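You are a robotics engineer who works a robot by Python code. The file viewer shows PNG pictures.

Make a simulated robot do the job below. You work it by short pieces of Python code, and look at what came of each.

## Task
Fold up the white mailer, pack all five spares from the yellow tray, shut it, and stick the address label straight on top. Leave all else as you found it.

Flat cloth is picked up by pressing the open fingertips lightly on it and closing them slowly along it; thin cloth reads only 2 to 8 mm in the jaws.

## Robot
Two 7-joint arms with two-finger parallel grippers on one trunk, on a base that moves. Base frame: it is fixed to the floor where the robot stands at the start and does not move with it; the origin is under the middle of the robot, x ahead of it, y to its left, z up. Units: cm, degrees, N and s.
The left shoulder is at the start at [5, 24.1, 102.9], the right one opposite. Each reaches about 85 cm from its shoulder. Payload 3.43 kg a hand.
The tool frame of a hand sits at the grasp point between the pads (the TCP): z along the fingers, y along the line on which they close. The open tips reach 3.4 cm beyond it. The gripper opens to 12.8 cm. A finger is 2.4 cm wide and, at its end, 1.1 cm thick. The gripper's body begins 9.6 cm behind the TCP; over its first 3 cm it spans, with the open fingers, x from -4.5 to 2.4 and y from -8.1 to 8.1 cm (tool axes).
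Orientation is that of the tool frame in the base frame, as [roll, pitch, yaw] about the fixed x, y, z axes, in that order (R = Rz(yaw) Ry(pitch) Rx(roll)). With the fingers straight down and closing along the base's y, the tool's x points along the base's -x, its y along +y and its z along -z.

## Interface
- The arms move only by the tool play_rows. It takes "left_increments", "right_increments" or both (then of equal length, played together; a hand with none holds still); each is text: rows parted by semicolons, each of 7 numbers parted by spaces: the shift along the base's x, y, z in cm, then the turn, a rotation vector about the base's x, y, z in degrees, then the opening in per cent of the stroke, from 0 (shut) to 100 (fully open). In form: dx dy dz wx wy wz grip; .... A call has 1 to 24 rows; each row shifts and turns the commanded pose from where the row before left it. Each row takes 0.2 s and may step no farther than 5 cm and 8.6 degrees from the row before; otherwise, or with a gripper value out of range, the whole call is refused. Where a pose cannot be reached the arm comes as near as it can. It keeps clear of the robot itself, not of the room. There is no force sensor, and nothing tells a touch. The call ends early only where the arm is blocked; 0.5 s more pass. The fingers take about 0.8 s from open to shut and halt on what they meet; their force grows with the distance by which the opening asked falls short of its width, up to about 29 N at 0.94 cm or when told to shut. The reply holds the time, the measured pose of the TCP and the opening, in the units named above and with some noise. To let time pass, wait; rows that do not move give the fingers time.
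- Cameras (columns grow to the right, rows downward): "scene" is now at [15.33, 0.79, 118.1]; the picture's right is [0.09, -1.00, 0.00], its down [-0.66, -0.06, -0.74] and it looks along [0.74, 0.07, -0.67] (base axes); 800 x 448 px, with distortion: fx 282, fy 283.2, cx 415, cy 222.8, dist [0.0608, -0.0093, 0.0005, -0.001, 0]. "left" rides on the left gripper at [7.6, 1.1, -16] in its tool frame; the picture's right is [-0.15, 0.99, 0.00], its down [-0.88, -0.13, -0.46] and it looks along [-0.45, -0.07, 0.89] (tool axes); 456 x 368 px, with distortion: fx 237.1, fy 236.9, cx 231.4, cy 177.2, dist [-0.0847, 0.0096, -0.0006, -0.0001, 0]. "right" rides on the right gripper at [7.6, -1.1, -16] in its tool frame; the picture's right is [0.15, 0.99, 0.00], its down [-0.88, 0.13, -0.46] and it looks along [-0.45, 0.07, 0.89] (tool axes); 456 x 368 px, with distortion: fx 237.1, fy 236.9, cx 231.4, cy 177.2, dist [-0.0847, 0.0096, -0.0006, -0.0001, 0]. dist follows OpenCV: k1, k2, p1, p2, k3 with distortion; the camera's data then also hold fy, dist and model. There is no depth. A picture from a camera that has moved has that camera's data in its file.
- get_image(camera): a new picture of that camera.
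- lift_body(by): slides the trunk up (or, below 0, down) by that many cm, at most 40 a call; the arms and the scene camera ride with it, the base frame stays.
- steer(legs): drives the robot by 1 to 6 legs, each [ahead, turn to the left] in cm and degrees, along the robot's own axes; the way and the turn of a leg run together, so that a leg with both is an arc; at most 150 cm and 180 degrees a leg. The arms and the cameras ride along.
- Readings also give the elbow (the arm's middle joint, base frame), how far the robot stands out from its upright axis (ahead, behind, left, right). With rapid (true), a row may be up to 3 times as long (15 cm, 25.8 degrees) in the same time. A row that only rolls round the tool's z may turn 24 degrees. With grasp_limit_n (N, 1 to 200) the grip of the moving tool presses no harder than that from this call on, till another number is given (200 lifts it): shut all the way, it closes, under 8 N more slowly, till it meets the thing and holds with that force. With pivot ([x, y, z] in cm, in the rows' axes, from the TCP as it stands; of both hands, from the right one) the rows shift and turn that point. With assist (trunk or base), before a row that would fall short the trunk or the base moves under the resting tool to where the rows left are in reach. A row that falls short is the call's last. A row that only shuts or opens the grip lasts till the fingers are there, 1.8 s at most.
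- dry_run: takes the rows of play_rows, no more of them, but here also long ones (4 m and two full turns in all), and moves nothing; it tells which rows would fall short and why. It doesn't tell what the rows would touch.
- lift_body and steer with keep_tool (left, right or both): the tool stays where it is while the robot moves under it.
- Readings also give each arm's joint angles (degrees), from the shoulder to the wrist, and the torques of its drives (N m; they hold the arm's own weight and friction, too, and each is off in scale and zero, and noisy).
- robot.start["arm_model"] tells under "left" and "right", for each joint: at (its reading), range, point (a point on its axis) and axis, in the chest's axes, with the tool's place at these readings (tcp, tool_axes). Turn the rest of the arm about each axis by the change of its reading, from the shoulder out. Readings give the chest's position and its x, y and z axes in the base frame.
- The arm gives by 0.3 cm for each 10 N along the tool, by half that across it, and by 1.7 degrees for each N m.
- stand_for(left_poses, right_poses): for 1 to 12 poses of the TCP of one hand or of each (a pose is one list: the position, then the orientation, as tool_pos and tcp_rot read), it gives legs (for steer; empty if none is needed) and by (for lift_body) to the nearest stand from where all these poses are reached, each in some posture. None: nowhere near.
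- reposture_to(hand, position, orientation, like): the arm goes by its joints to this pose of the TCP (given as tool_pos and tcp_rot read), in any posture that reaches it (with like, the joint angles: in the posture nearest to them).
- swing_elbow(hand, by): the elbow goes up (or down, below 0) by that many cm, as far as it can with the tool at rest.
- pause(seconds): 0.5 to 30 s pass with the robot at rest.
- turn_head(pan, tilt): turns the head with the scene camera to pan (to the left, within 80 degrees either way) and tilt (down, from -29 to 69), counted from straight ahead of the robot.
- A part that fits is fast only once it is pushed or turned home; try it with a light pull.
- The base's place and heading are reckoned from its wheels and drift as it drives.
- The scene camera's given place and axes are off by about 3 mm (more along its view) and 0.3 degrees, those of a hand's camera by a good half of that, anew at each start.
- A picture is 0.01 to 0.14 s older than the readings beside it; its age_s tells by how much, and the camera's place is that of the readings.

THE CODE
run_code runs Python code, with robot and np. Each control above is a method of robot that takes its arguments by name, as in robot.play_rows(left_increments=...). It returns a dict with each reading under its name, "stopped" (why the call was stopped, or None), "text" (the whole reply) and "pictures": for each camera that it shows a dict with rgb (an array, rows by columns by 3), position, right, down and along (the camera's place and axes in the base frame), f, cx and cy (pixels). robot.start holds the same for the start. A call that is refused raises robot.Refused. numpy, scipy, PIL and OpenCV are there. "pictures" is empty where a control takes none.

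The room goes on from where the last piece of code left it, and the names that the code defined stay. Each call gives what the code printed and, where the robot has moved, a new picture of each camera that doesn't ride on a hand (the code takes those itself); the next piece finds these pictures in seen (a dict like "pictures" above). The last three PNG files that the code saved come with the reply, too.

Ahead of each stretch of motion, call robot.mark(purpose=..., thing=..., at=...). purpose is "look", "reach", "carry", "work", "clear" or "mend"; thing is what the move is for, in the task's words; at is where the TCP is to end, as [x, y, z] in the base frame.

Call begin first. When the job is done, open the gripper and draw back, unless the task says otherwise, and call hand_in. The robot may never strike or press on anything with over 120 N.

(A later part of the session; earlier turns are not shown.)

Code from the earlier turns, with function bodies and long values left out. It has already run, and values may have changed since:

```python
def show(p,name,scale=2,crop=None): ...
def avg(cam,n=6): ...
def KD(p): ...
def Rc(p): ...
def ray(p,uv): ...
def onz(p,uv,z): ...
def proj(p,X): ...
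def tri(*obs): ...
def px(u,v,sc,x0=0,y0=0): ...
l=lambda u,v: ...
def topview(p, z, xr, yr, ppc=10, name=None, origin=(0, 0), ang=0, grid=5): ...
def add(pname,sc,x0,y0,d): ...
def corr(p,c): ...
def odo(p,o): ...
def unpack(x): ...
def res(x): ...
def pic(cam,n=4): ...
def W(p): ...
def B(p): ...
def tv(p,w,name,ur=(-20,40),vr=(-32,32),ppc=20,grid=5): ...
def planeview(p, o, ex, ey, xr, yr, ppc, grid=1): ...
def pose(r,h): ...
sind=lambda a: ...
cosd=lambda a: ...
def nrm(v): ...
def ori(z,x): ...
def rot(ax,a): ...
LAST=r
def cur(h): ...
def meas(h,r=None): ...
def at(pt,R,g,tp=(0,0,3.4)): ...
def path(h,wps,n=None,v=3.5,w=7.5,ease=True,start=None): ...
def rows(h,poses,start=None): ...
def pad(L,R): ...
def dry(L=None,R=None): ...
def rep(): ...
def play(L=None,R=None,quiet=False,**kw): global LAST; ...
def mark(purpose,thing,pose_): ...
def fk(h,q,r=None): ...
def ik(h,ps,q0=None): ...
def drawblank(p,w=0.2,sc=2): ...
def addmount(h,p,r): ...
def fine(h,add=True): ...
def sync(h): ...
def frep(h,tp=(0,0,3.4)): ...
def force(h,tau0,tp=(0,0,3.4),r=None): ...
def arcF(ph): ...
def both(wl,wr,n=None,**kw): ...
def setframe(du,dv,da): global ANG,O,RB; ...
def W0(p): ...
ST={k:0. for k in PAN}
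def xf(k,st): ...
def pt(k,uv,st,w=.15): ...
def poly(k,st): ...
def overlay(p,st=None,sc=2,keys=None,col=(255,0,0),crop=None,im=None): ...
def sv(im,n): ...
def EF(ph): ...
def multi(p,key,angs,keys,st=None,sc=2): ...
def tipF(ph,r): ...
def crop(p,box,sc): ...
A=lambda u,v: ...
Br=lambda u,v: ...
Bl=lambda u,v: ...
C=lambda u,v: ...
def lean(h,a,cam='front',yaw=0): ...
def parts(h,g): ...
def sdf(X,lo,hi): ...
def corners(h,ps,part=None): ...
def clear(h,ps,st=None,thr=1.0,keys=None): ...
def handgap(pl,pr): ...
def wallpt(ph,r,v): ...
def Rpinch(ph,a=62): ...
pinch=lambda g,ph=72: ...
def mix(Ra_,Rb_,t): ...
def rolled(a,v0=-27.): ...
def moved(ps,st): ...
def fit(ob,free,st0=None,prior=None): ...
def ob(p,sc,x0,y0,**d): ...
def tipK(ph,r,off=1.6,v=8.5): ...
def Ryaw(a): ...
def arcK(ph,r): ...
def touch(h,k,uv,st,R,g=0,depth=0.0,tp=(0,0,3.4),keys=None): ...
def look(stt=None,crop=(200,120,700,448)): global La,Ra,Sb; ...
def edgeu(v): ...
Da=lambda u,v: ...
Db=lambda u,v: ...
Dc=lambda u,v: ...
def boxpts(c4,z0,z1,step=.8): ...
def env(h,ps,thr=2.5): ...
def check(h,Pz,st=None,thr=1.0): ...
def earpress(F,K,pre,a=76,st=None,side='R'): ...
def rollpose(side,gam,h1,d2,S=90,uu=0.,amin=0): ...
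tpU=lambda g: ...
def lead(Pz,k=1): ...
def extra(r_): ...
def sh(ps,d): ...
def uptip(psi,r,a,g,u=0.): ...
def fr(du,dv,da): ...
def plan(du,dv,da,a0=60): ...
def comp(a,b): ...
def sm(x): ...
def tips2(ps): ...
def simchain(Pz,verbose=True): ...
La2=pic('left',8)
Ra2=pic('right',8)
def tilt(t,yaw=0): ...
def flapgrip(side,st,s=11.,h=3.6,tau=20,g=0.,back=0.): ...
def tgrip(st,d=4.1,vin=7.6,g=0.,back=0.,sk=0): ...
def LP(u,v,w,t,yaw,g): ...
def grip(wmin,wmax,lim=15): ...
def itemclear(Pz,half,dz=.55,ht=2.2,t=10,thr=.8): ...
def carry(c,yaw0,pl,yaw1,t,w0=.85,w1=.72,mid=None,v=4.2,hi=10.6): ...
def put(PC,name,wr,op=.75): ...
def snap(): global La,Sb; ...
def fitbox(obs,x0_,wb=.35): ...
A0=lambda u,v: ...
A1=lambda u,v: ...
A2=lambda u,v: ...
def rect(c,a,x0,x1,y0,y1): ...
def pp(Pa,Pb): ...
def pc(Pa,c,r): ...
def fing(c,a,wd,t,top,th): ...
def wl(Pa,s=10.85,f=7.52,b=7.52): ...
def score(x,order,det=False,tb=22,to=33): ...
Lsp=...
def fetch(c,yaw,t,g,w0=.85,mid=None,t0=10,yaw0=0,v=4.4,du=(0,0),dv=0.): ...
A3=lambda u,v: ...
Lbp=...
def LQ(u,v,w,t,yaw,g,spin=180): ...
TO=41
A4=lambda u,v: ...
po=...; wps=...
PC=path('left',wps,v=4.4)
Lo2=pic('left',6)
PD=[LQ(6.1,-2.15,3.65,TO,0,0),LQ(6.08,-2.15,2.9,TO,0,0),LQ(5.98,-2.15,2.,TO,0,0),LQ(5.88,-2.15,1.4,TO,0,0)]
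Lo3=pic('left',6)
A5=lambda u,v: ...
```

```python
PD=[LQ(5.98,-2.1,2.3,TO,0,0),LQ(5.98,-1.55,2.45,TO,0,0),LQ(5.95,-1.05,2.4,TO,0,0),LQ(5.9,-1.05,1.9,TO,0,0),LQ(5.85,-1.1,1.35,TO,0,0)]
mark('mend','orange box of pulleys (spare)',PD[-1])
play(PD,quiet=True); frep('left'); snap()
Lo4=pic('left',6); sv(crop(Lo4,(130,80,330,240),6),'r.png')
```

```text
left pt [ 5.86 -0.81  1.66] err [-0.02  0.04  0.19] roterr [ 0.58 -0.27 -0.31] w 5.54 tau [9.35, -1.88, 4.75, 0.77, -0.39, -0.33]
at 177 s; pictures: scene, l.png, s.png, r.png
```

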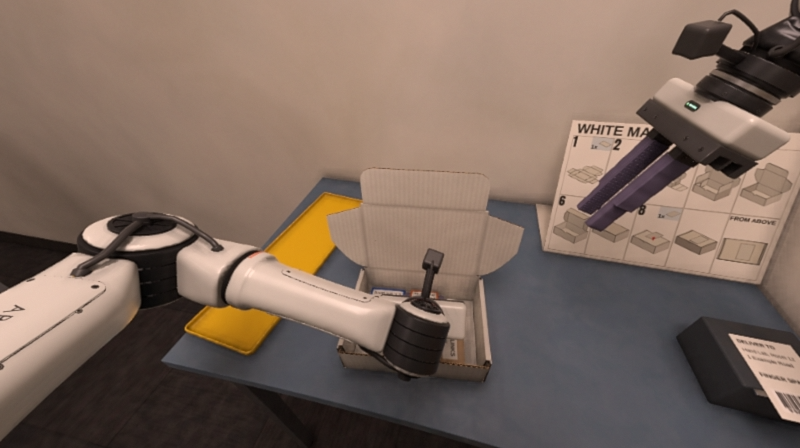

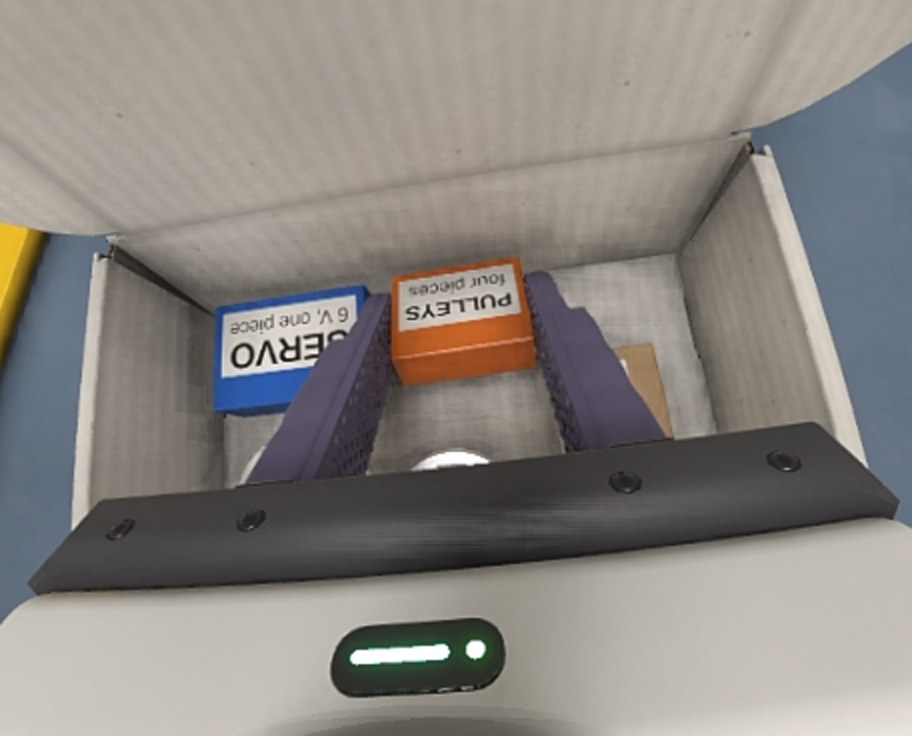

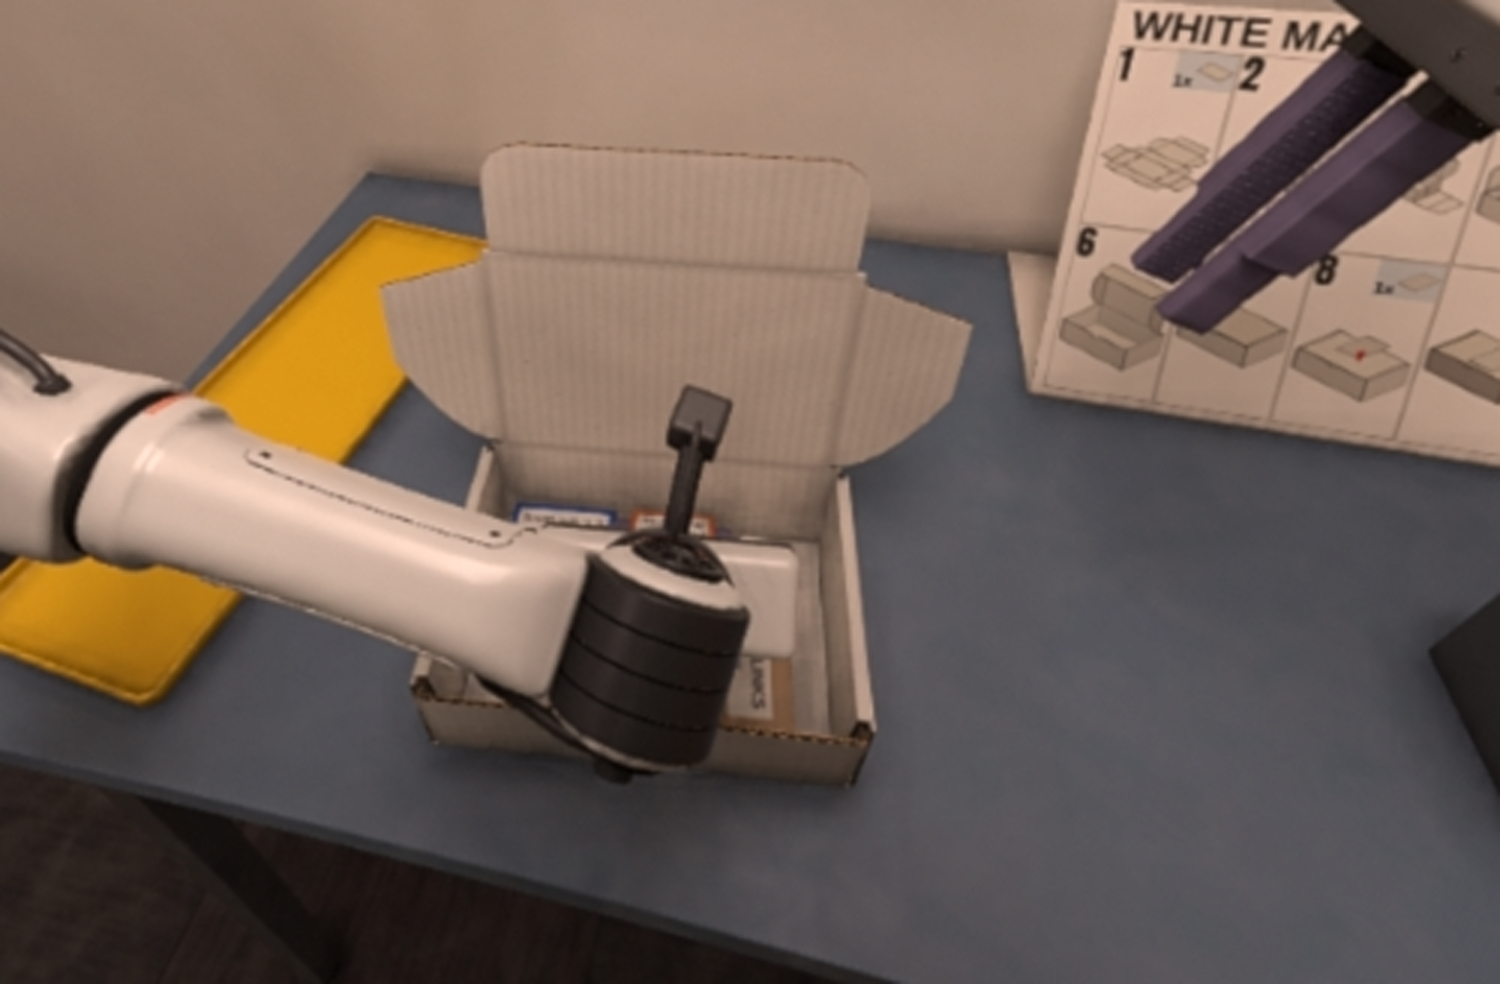

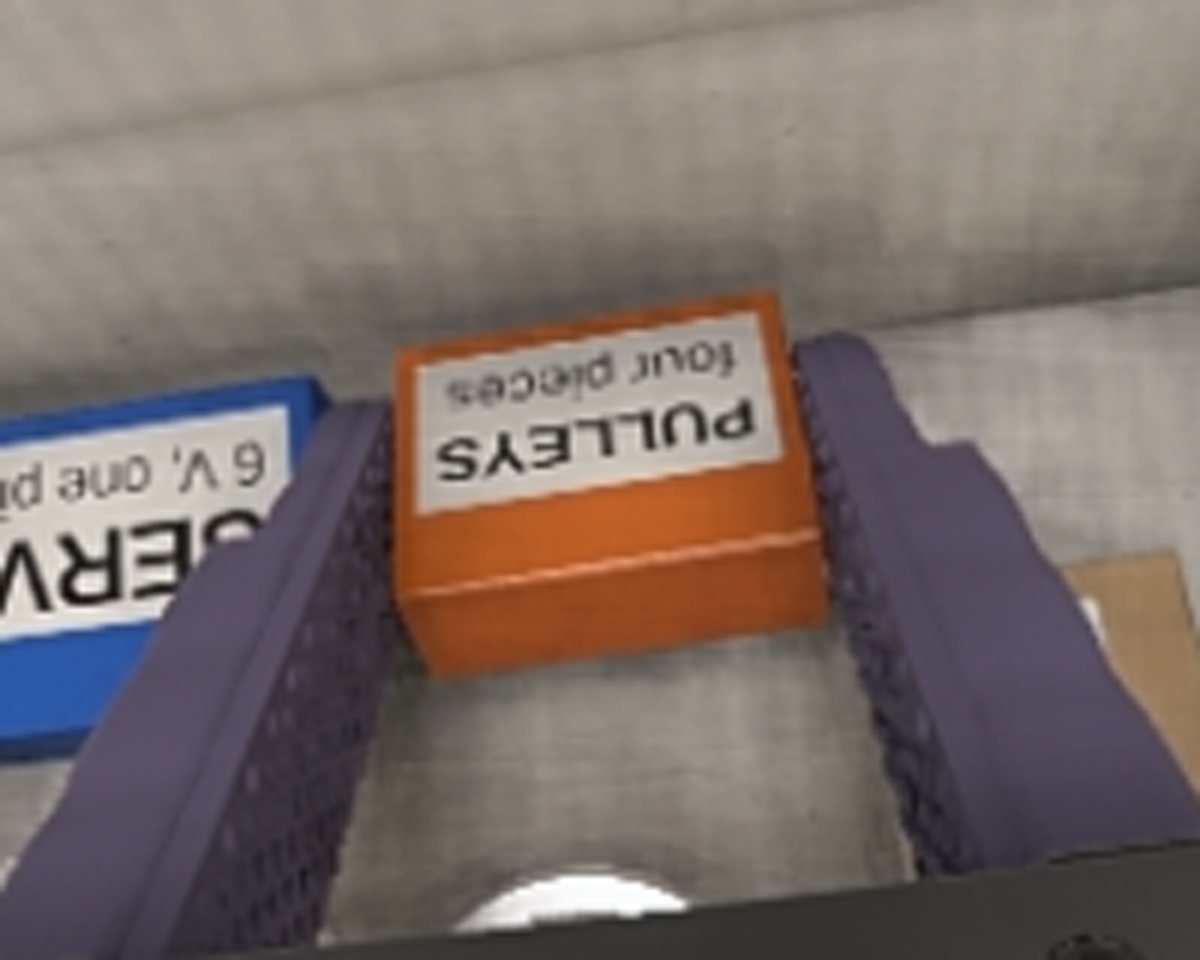

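```python
mark('clear','orange box of pulleys (spare)',LQ(5.85,-1.5,1.45,TO,0,6.2))
play([LQ(5.85,-1.2,1.4,TO,0,6.15),LQ(5.85,-1.5,1.45,TO,0,6.15),LQ(5.85,-1.5,1.45,TO,0,6.15)],quiet=True); frep('left'); snap()
Lo5=pic('left',6); sv(np.hstack([tv(Lo5,2.55,None,(-3,10),(-13,13),30)]),'r.png')
print(B(onz(Lo5,px(215,306,2),80.6)))
```

```text
left pt [ 5.82 -1.39  1.42] err [-0.06 -0.14 -0.15] roterr [ 0.09  0.15 -0.25] w 6.14 tau [11.24, -2.18, 6.68, 1.8, -0.82, -0.13]
[7.28 9.25 2.6 ]
at 177 s; pictures: scene, l.png, s.png, r.png
```

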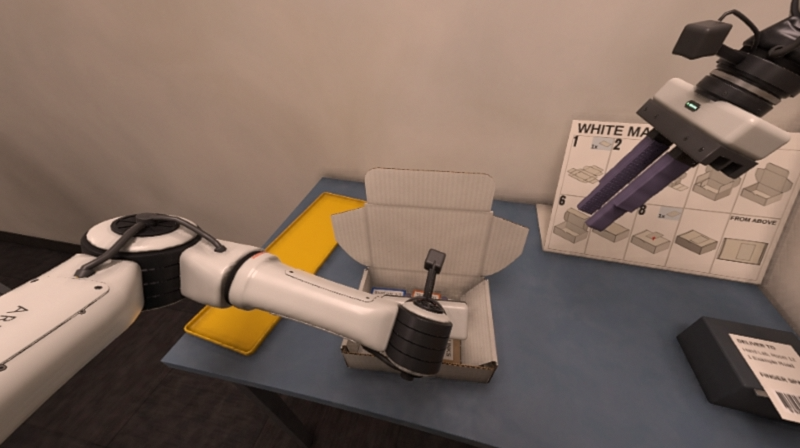

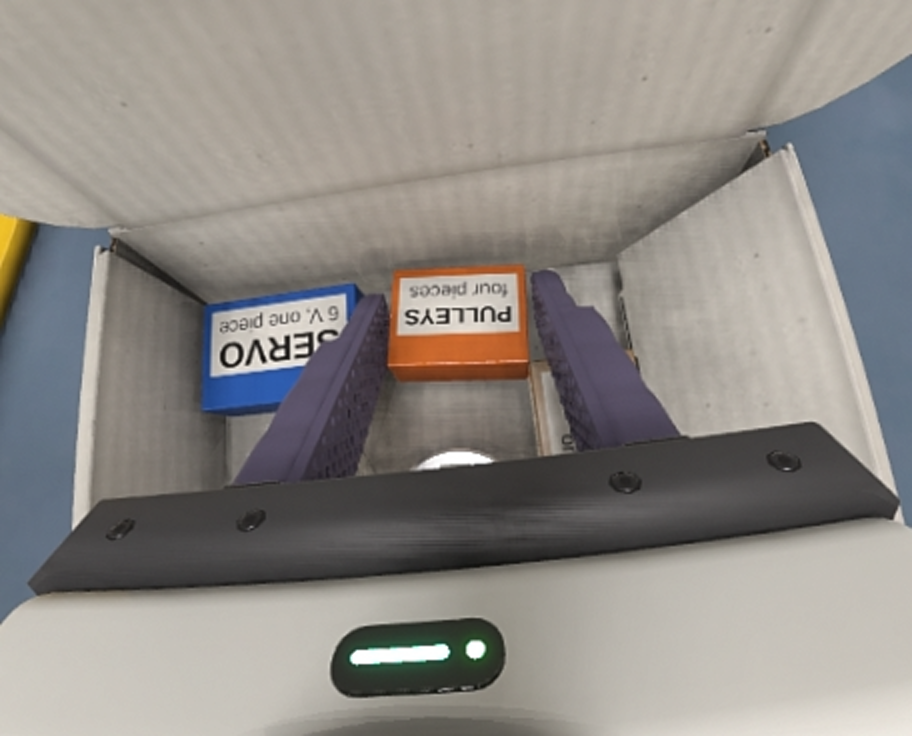

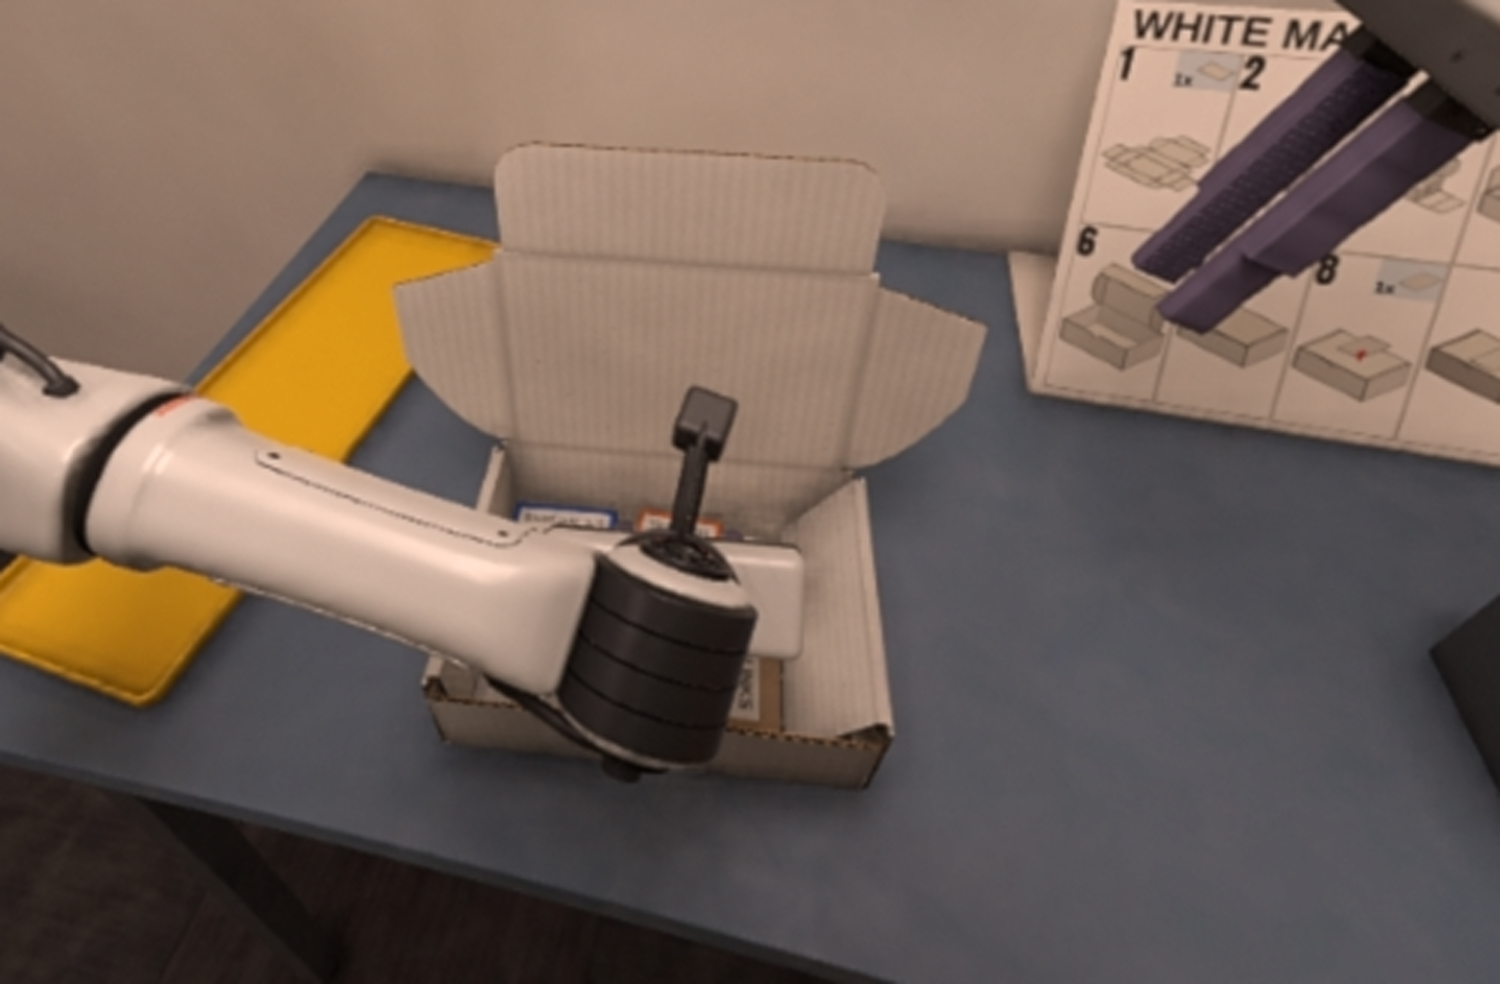

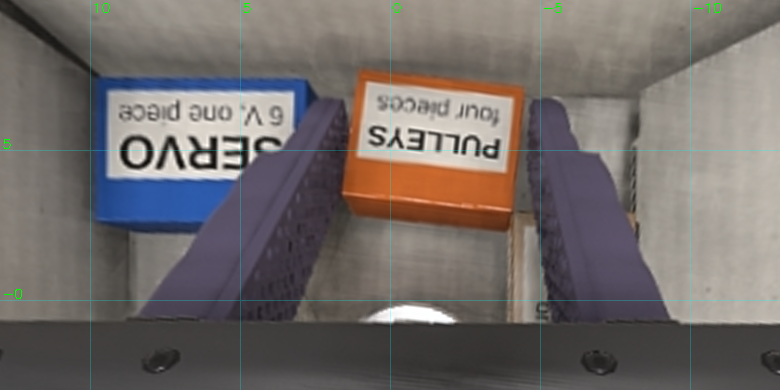

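```python
def enh(im,a=20,b=1.4): return np.clip((im.astype(float)-a)*b,0,255).astype(np.uint8)
r1=np.hstack([crop(Lo4,(30,105,120,225),6),crop(Lo4,(320,55,410,175),6),crop(Lo5,(320,55,410,175),6)])
sv(enh(r1),'l.png')
r2=np.hstack([crop(Lbp,(0,95,90,215),6),crop(Lbp,(270,10,360,130),6),crop(Lsp,(0,55,90,175),6)])
sv(enh(r2),'r.png')
r3=np.hstack([crop(La2,(20,95,110,215),6),crop(Ra2,(366,95,456,215),6)[:,::-1],crop(Lo5,(30,105,120,225),6)])
sv(enh(r3),'s.png')
print(LAST['text'])
```

```text
t: 177.3
left_tool_pos: [52.6, 24.95, 81.96]
left_tcp_rot: [-180.0, -40.8, 26.3]
left_width: 6.14
left_joint angles: [73.0, 16.1, -103.4, 112.2, -152.4, 88.8, 103.7]
left_joint torques: [11.24, -2.18, 6.68, 1.8, -0.82, -0.13, 0.23]
left_elbow: [28.53, 45.67, 105.76]
right_tool_pos: [67.25, 4.78, 105.32]
right_tcp_rot: [179.9, -22.2, 116.7]
right_width: 2.57
right_joint angles: [86.1, 49.1, -61.8, 86.6, -76.3, 100.9, -48.3]
right_joint torques: [12.87, 0.3, 6.19, 0.27, 0.29, -0.32, 0.01]
right_elbow: [56.85, -26.53, 114.43]
left joints allow a turn about the tool's z of: [190.0, -80.0]
trunk travel left (down, up): [-32.1, 8.0]
robot x, y, heading: [12.21, 3.12, 26.8]
stands out: [56.4, 28.0, 36.5, 53.5]
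chest position: [12.19, 2.84, 115.12]
chest axes: [[0.8928, 0.4505, 0.0001], [-0.4505, 0.8928, -0.0001], [-0.0001, 0.0, 1.0]]
head pan, tilt: [5.4, 41.9]
at 177 s; pictures: l.png, r.png, s.png
```

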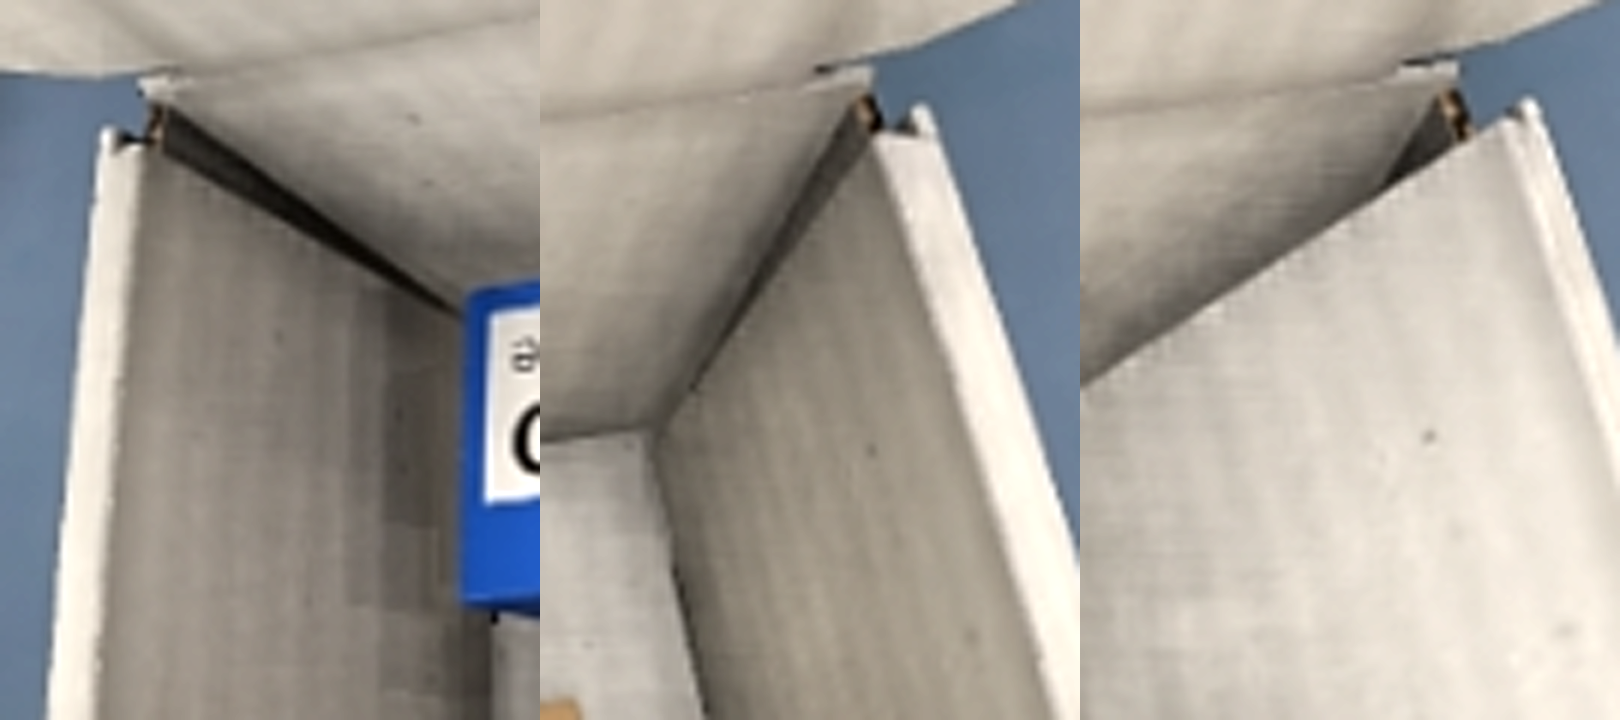

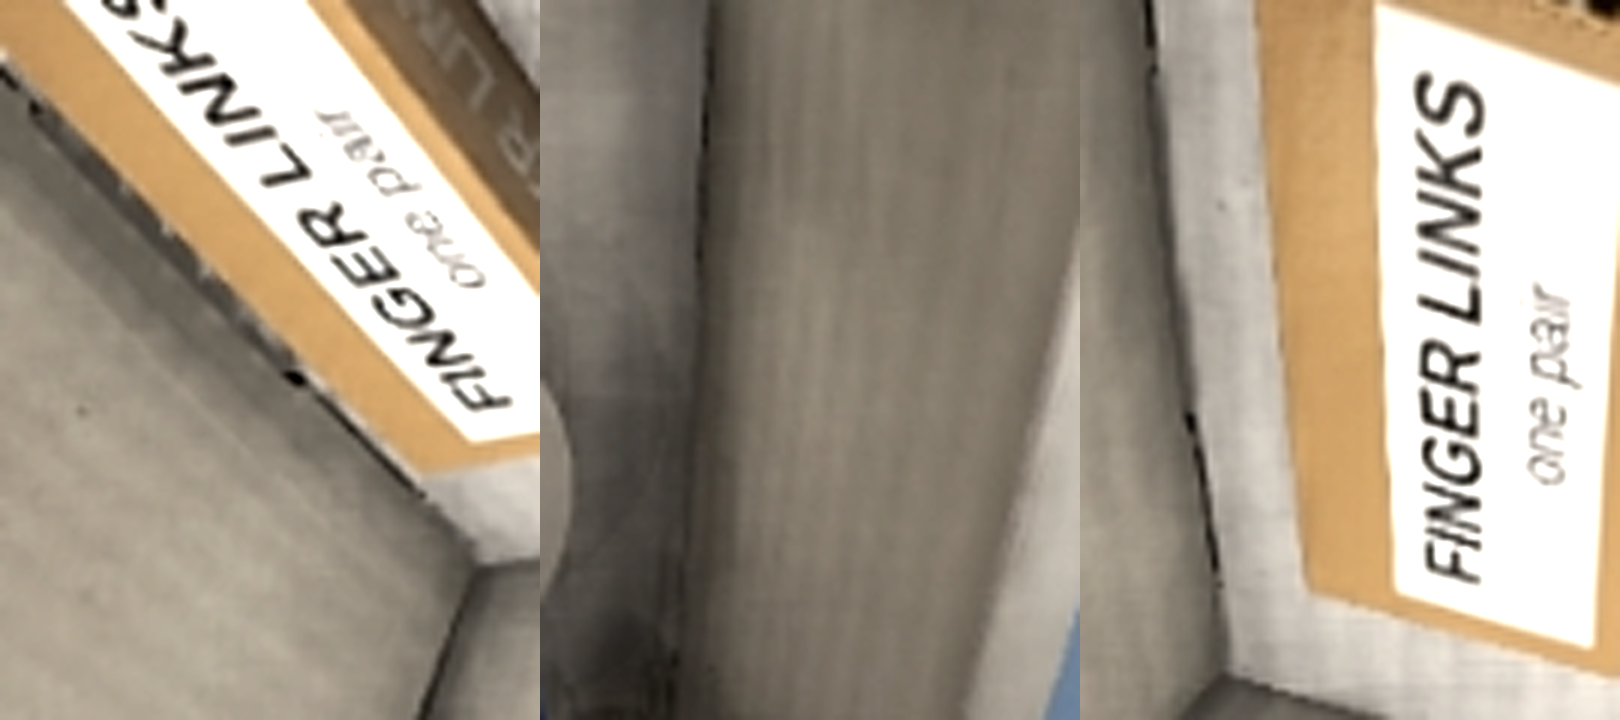

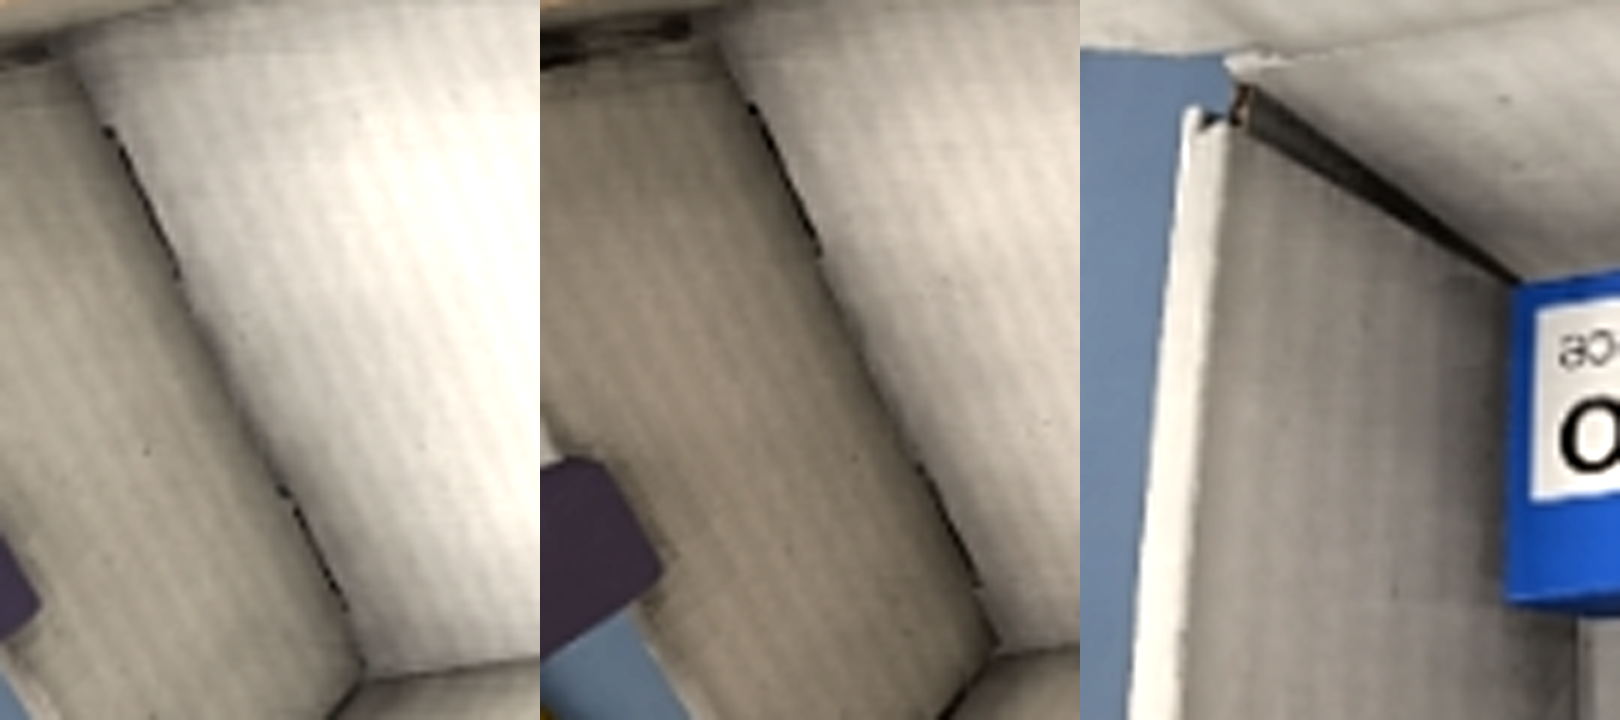

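```python
Sb=pic('scene',6)
sv(crop(Sb,(325,160,545,392),6),'s.png')
o_=ob(Sb,3,200,120,dLf=(395,287),dRf=(986,326),shR=(879,273),kR=(858,469),fR=(888,739),cFR=(866,786),cFL=(445,742),nL=(512,441))
d_,st_=fit(o_,['du','dv','da','F','K','lid'])
for nm,q,w_ in[('left floor',(227,430),.28),('left floor',(227,470),.28),('blue L',(204,303),2.6),('blue L',(202,410),2.6),('IR edge back',(617,256),.95),('IR edge',(636,352),.95),('brown BR',(634,351),2.33),('SR top back',(790,145),7.7),('SR top',(898,515),7.7),('SL top back',(97,248),7.7),('SL top',(72,530),7.7)]:
    print(nm,B(onz(Lo5,px(*q,2),78+w_)).round(2))
print(B(Lo5['position']))
```

```text
{'du': 0.1, 'dv': -0.83, 'da': 0.01, 'F': 85.04, 'K': 85.0, 'lid': -2.07} res cm [0.18 0.3  0.05 0.18 0.13 0.21 0.58 0.36]
left floor [ 2.03 10.04  0.28]
left floor [ 0.19 10.05  0.28]
blue L [7.51 9.8  2.6 ]
blue L [2.66 9.77 2.6 ]
IR edge back [ 7.6  -8.82  0.95]
IR edge [ 3.1  -8.77  0.95]
brown BR [ 2.87 -8.29  2.33]
SR top back [  7.74 -13.08   7.7 ]
SR top [ -3.66 -12.92   7.7 ]
SL top back [ 7.93 10.69  7.7 ]
SL top [-1.65 10.82  7.7 ]
[-1.06 -2.79 21.  ]
at 177 s; pictures: s.png
```

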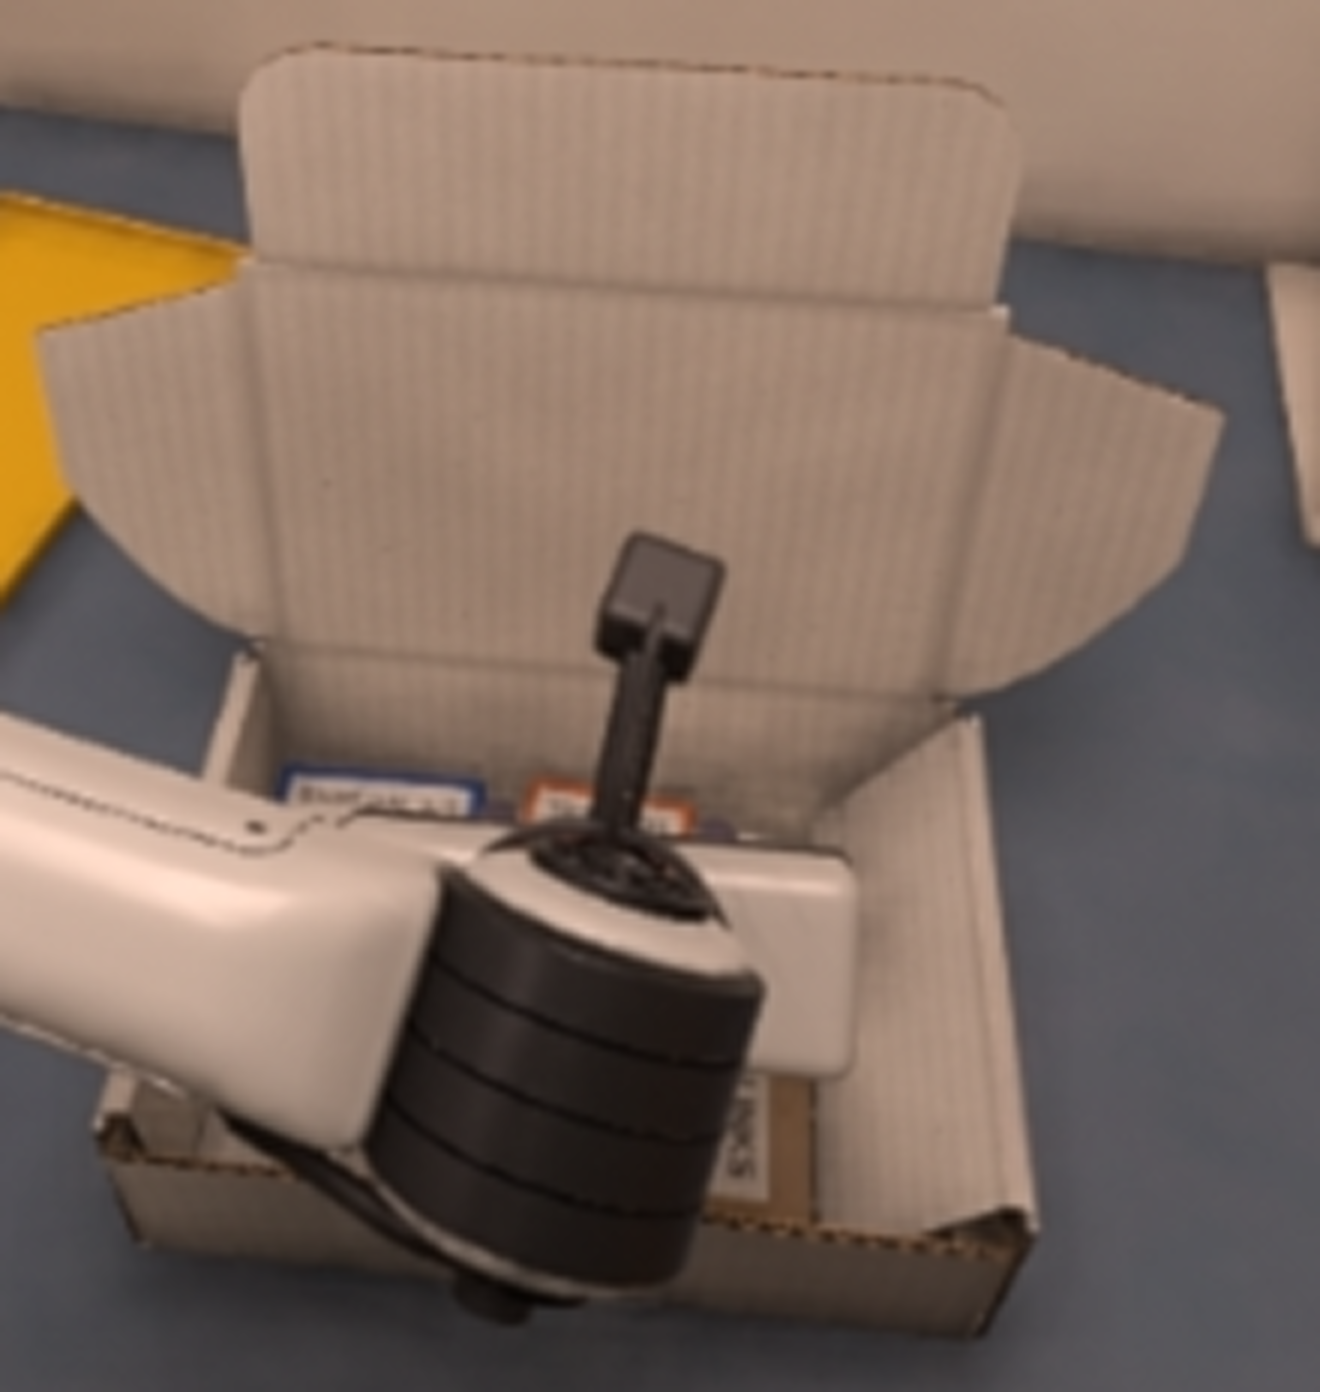

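```python
setframe(.1,-.85,0); ST.update(F=84.5,K=84,lid=-1)
stP=dict(SR=87,PR=78,IR=80)
def RP(u,vo,w,t,a,g):
    """right hand cam-front; outer pad's tip corner at (u,vo,w), tilt t, lean a"""
    R=rot((0,1,0),-t)@lean('right',a,'front'); return at((u,vo,w),R,g,(0,-g/2,3.4))
print(lean('right',0,'front')[:,1])
pl=cur('left'); print(pl[0]+pl[1]@[0,0,3.4])
for t in(8,12):
  for a,w_,g in[(0,1.25,4.4),(8,1.2,4.1),(14,1.2,3.8),(19,1.2,3.6)]:
    ps=RP(5.1,-11.9,w_,t,a,g); print(t,a,handgap(pl,ps),clear('right',ps,stP,1.5),end=' ')
    o=robot.dry_run(right_increments='; '.join(rows('right',[RP(2,-16,16,t,a+5,g),ps]))); print(o['text'][:160])
```

```text
[0. 1. 0.]
[ 5.78 -0.4   1.57]
8 0 0.7 {'f+:base': 0.93, 'f-:base': 0.95, 'f+:K': 1.47, 'f-:eKR': 0.23, 'f-:SR': -0.31, 'f-:PR': -0.3, 'f+:IR': 0.89, 'f-:IR': 0.34, 'tiplow': 1.08} every row is in reach
8 8 1.8 {'f+:base': 1.45, 'f-:base': 0.9, 'f-:K': 1.5, 'f-:eKR': 0.23, 'f-:SR': 0.03, 'f-:PR': 0.58, 'f+:IR': 0.67, 'f-:IR': 1.22, 'body:DR': 1.37, 'tiplow': 0.88} every row is in reach
8 14 2.6 {'f-:base': 0.9, 'f-:K': 1.5, 'f-:eKR': 0.23, 'f-:SR': 0.03, 'f-:PR': 1.24, 'f+:IR': 0.49, 'body:DR': 1.3, 'tiplow': 0.77} every row is in reach
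8 19 2.9 {'f-:base': 0.9, 'f-:K': 1.5, 'f+:eKR': 1.16, 'f-:eKR': 0.23, 'f-:SR': 0.03, 'f+:PR': 0.92, 'f+:IR': 0.34, 'body:DR': 1.27, 'tiplow': 0.68} every row is in reach
12 0 0.4 {'f+:base': 0.85, 'f-:base': 0.87, 'f+:K': 1.5, 'f-:eKR': 0.23, 'f-:SR': -0.31, 'f-:PR': -0.3, 'f+:IR': 0.89, 'f-:IR': 0.34, 'tiplow': 1.0} every row is in reach
12 8 1.5 {'f+:base': 1.37, 'f-:base': 0.82, 'f-:eKR': 0.23, 'f-:SR': 0.02, 'f-:PR': 0.59, 'f+:IR': 0.63, 'f-:IR': 1.22, 'tiplow': 0.8} every row is in reach
12 14 1.9 {'f-:base': 0.82, 'f-:eKR': 0.23, 'f-:SR': 0.03, 'f-:PR': 1.24, 'f+:IR': 0.44, 'tiplow': 0.69} every row is in reach
12 19 2.2 {'f-:base': 0.82, 'f+:eKR': 1.15, 'f-:eKR': 0.23, 'f-:SR': 0.04, 'f+:PR': 0.86, 'f+:IR': 0.29, 'tiplow': 0.6} every row is in reach
at 177 s; pictures: scene
```

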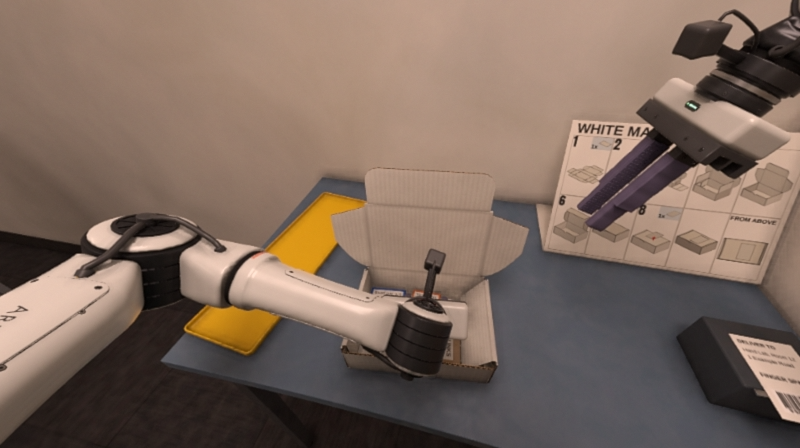

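```python
OR_=np.array([-.15,.15,-.1])
def RQ(*a): return sh(RP(*a),OR_)
pr=cur('right'); e1=RQ(4.2,-14.2,9.5,10,17,4.6)
wps=[(np.array([3.2,-21.5,20.]),mix(pr[1],e1[1],.55),4.),e1,RQ(4.9,-12.9,5.,8,15,4.5),RQ(5.1,-12.35,1.3,8,15,4.3)]
PR_=path('right',wps,v=3.6,w=8.2)+[RQ(5.1,-12.2,1.25,8,15,2.6),RQ(5.1,-11.92,1.25,8,15,2.6)]
print(len(PR_),[handgap(pl,p_) for p_ in PR_]); check('right',PR_,stP,1.3); o=dry(None,PR_)
if 'short' not in o['text'] and min(handgap(pl,p_) for p_ in PR_)>2:
    mark('mend','right inner wall of the mailer',PR_[-1]); play(None,PR_); frep('right'); frep('left')
    La=pic('left',3);Ra=pic('right',3); sv(np.hstack([crop(La,(0,0,456,280),2),crop(Ra,(0,0,456,280),2)]),'l.png')
```

```text
17 [18.8, 18.0, 17.3, 16.5, 15.1, 13.7, 12.4, 10.7, 8.7, 6.6, 4.9, 3.8, 2.7, 2.3, 2.5, 2.8, 2.7]
right 12 {'f-:SR': 0.91, 'f-:PR': 1.09}
right 13 {'f-:eKR': 0.73, 'f-:SR': 0.43}
right 14 {'f-:base': 1.01, 'f-:eKR': 0.53, 'f-:SR': 0.33, 'f+:IR': 0.72, 'tiplow': 0.75}
right 15 {'f-:base': 0.9, 'f+:eKR': 0.43, 'f-:eKR': 0.38, 'f+:SR': 0.89, 'f-:SR': 0.18, 'f+:PR': 0.21, 'f+:IR': -0.62, 'tiplow': 0.7}
right 16 {'f-:base': 0.82, 'f+:eKR': 0.7, 'f-:eKR': 0.11, 'f+:SR': 1.16, 'f-:SR': -0.09, 'f+:PR': 0.48, 'f-:PR': 1.23, 'f+:IR': -0.44, 'tiplow': 0.7}
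every row is in reach
left tcp [ 3.58 -0.48  3.99] err [ 0.03 -0.08 -0.15] rot err [-0.08  0.2  -0.38] w 6.15 q [73.0, 16.1, -103.3, 112.3, -152.4, 88.7, 103.7] tau [11.14, -1.25, 6.13, 1.38, -0.81, 0.09, 0.17]
right tcp [  4.68 -11.34   4.89] err [0.24 0.06 0.15] rot err [-0.    0.1   0.28] w 2.66 q [64.7, 37.4, -75.5, 103.2, -109.7, 76.1, -118.3] tau [12.91, -0.04, 6.79, 2.04, 0.11, -0.49, -0.01]
right pt [  5.18 -10.59   1.6 ] err [ 0.28 -0.07  0.11] roterr [0.01 0.03 0.21] w 2.66 tau [12.91, -0.04, 6.79, 2.04, 0.11, -0.49]
left pt [ 5.6  -0.52  1.43] err [-0.18 -0.12 -0.14] roterr [-0.08  0.15 -0.31] w 6.15 tau [11.14, -1.25, 6.13, 1.38, -0.81, 0.09]
at 182 s; pictures: scene, l.png
```

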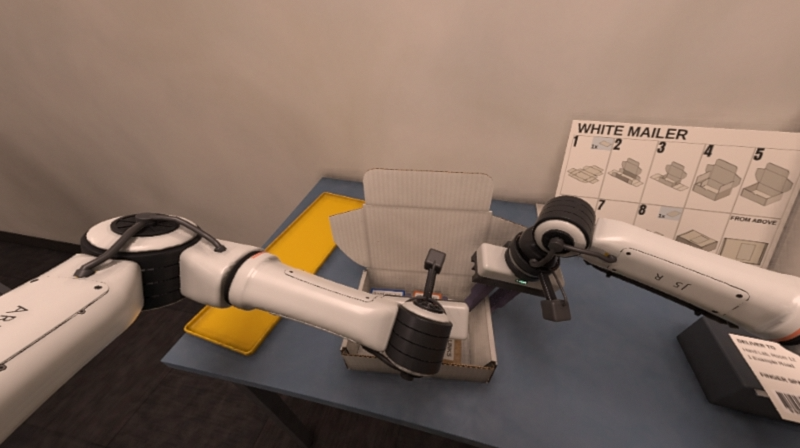

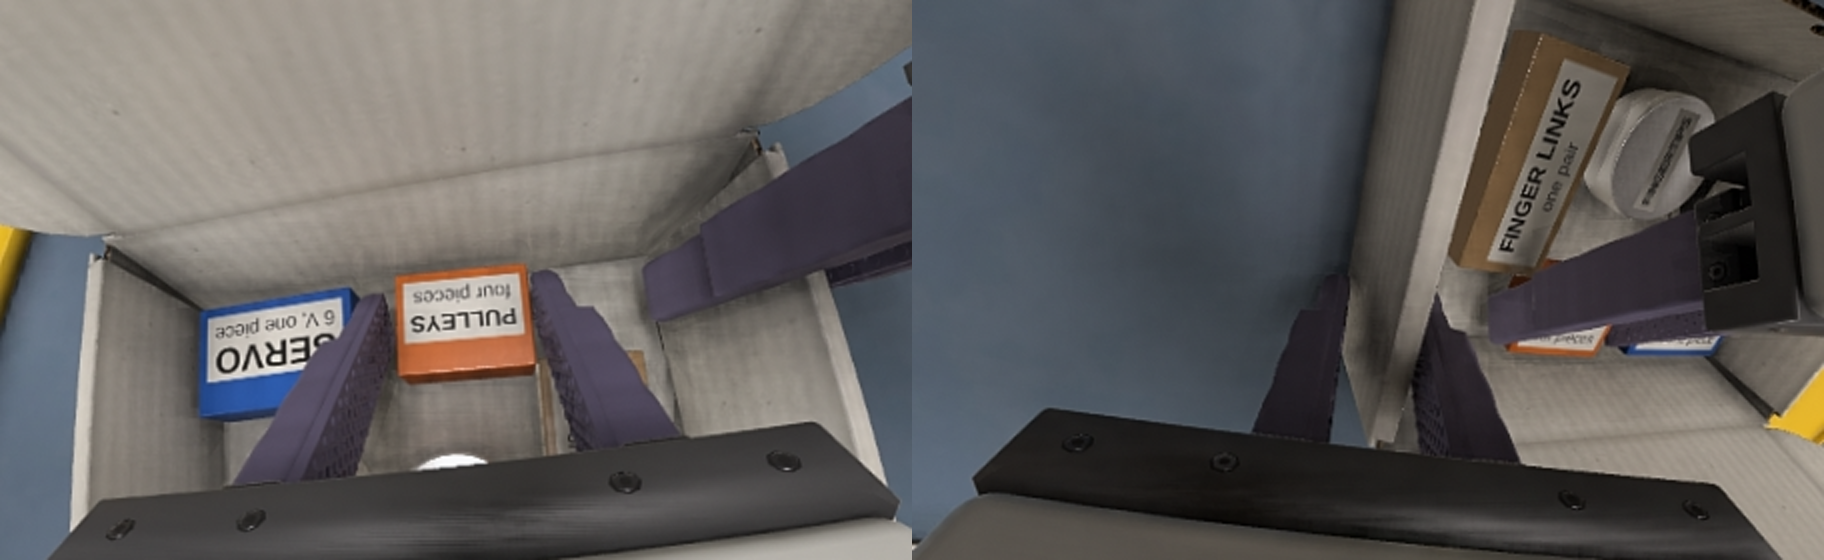

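```python
PL_=path('left',[LQ(5.2,-.6,4.3,TO,0,6.15),LQ(5.3,3.,5.,TO,0,3.),LQ(5.7,7.3,4.2,TO,0,2.)],v=2.6)
n=len(PL_); print(n)
PR_=[cur('right')]*3+[RQ(5.05,-11.9,1.25,8,a,2.6) for a in(11,6,2,0)]
for g,g2 in[(2.6,1.8),(2.,0.8),(1.3,0),(.9,0),(.9,0)]:
    p,R,_=RQ(5.05,-11.9,1.25,8,0,g); PR_.append((p,R,g2))
PL_,PR_=pad(PL_,PR_)
print([handgap(a,b) for a,b in zip(PL_,PR_)]); check('left',PL_,stP,1.2); o=dry(PL_,PR_)
if 'short' not in o['text']:
    mark('mend','right inner wall of the mailer',PR_[-1]); play(PL_,PR_); frep('right'); frep('left')
    Lq0=pic('left',8);Rq0=pic('right',8);Sq0=pic('scene',8); sv(np.hstack([crop(Lq0,(0,0,456,280),2),crop(Rq0,(0,0,456,280),2)]),'l.png')
    sv(enh(crop(Sq0,(325,265,515,392),7),10,1.5),'s.png')
```

```text
6
[2.0, 2.0, 3.3, 4.4, 5.1, 5.1, 4.5, 4.5, 4.8, 5.2, 5.4, 5.4]
left 5 {'f-:PL': 0.8, 'f-:IL': 0.83}
left 6 {'f-:PL': 0.8, 'f-:IL': 0.83}
left 7 {'f-:PL': 0.8, 'f-:IL': 0.83}
left 8 {'f-:PL': 0.8, 'f-:IL': 0.83}
left 9 {'f-:PL': 0.8, 'f-:IL': 0.83}
left 10 {'f-:PL': 0.8, 'f-:IL': 0.83}
left 11 {'f-:PL': 0.8, 'f-:IL': 0.83}
every row is in reach
left tcp [3.55 7.27 6.95] err [ 0.05 -0.28  0.06] rot err [ 0.15  0.1  -0.59] w 2.01 q [76.7, 32.1, -102.9, 124.4, -151.7, 85.9, 99.7] tau [10.56, -0.42, 5.99, 1.26, -0.88, 0.05, 0.2]
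right tcp [  4.65 -11.26   4.81] err [0.23 0.04 0.29] rot err [-0.   -0.    0.08] w 0.83 q [70.1, 27.9, -81.6, 99.4, -115.0, 88.9, -109.9] tau [11.95, 1.19, 5.48, 1.08, -0.41, 0.06, 0.11]
right pt [  5.2  -11.21   1.35] err [0.3  0.09 0.2 ] roterr [ 0.02 -0.16 -0.01] w 0.83 tau [11.95, 1.19, 5.48, 1.08, -0.41, 0.06]
left pt [5.65 7.34 4.27] err [-0.08 -0.21 -0.05] roterr [ 0.07  0.1  -0.66] w 2.01 tau [10.56, -0.42, 5.99, 1.26, -0.88, 0.05]
at 186 s; pictures: scene, l.png, s.png
```

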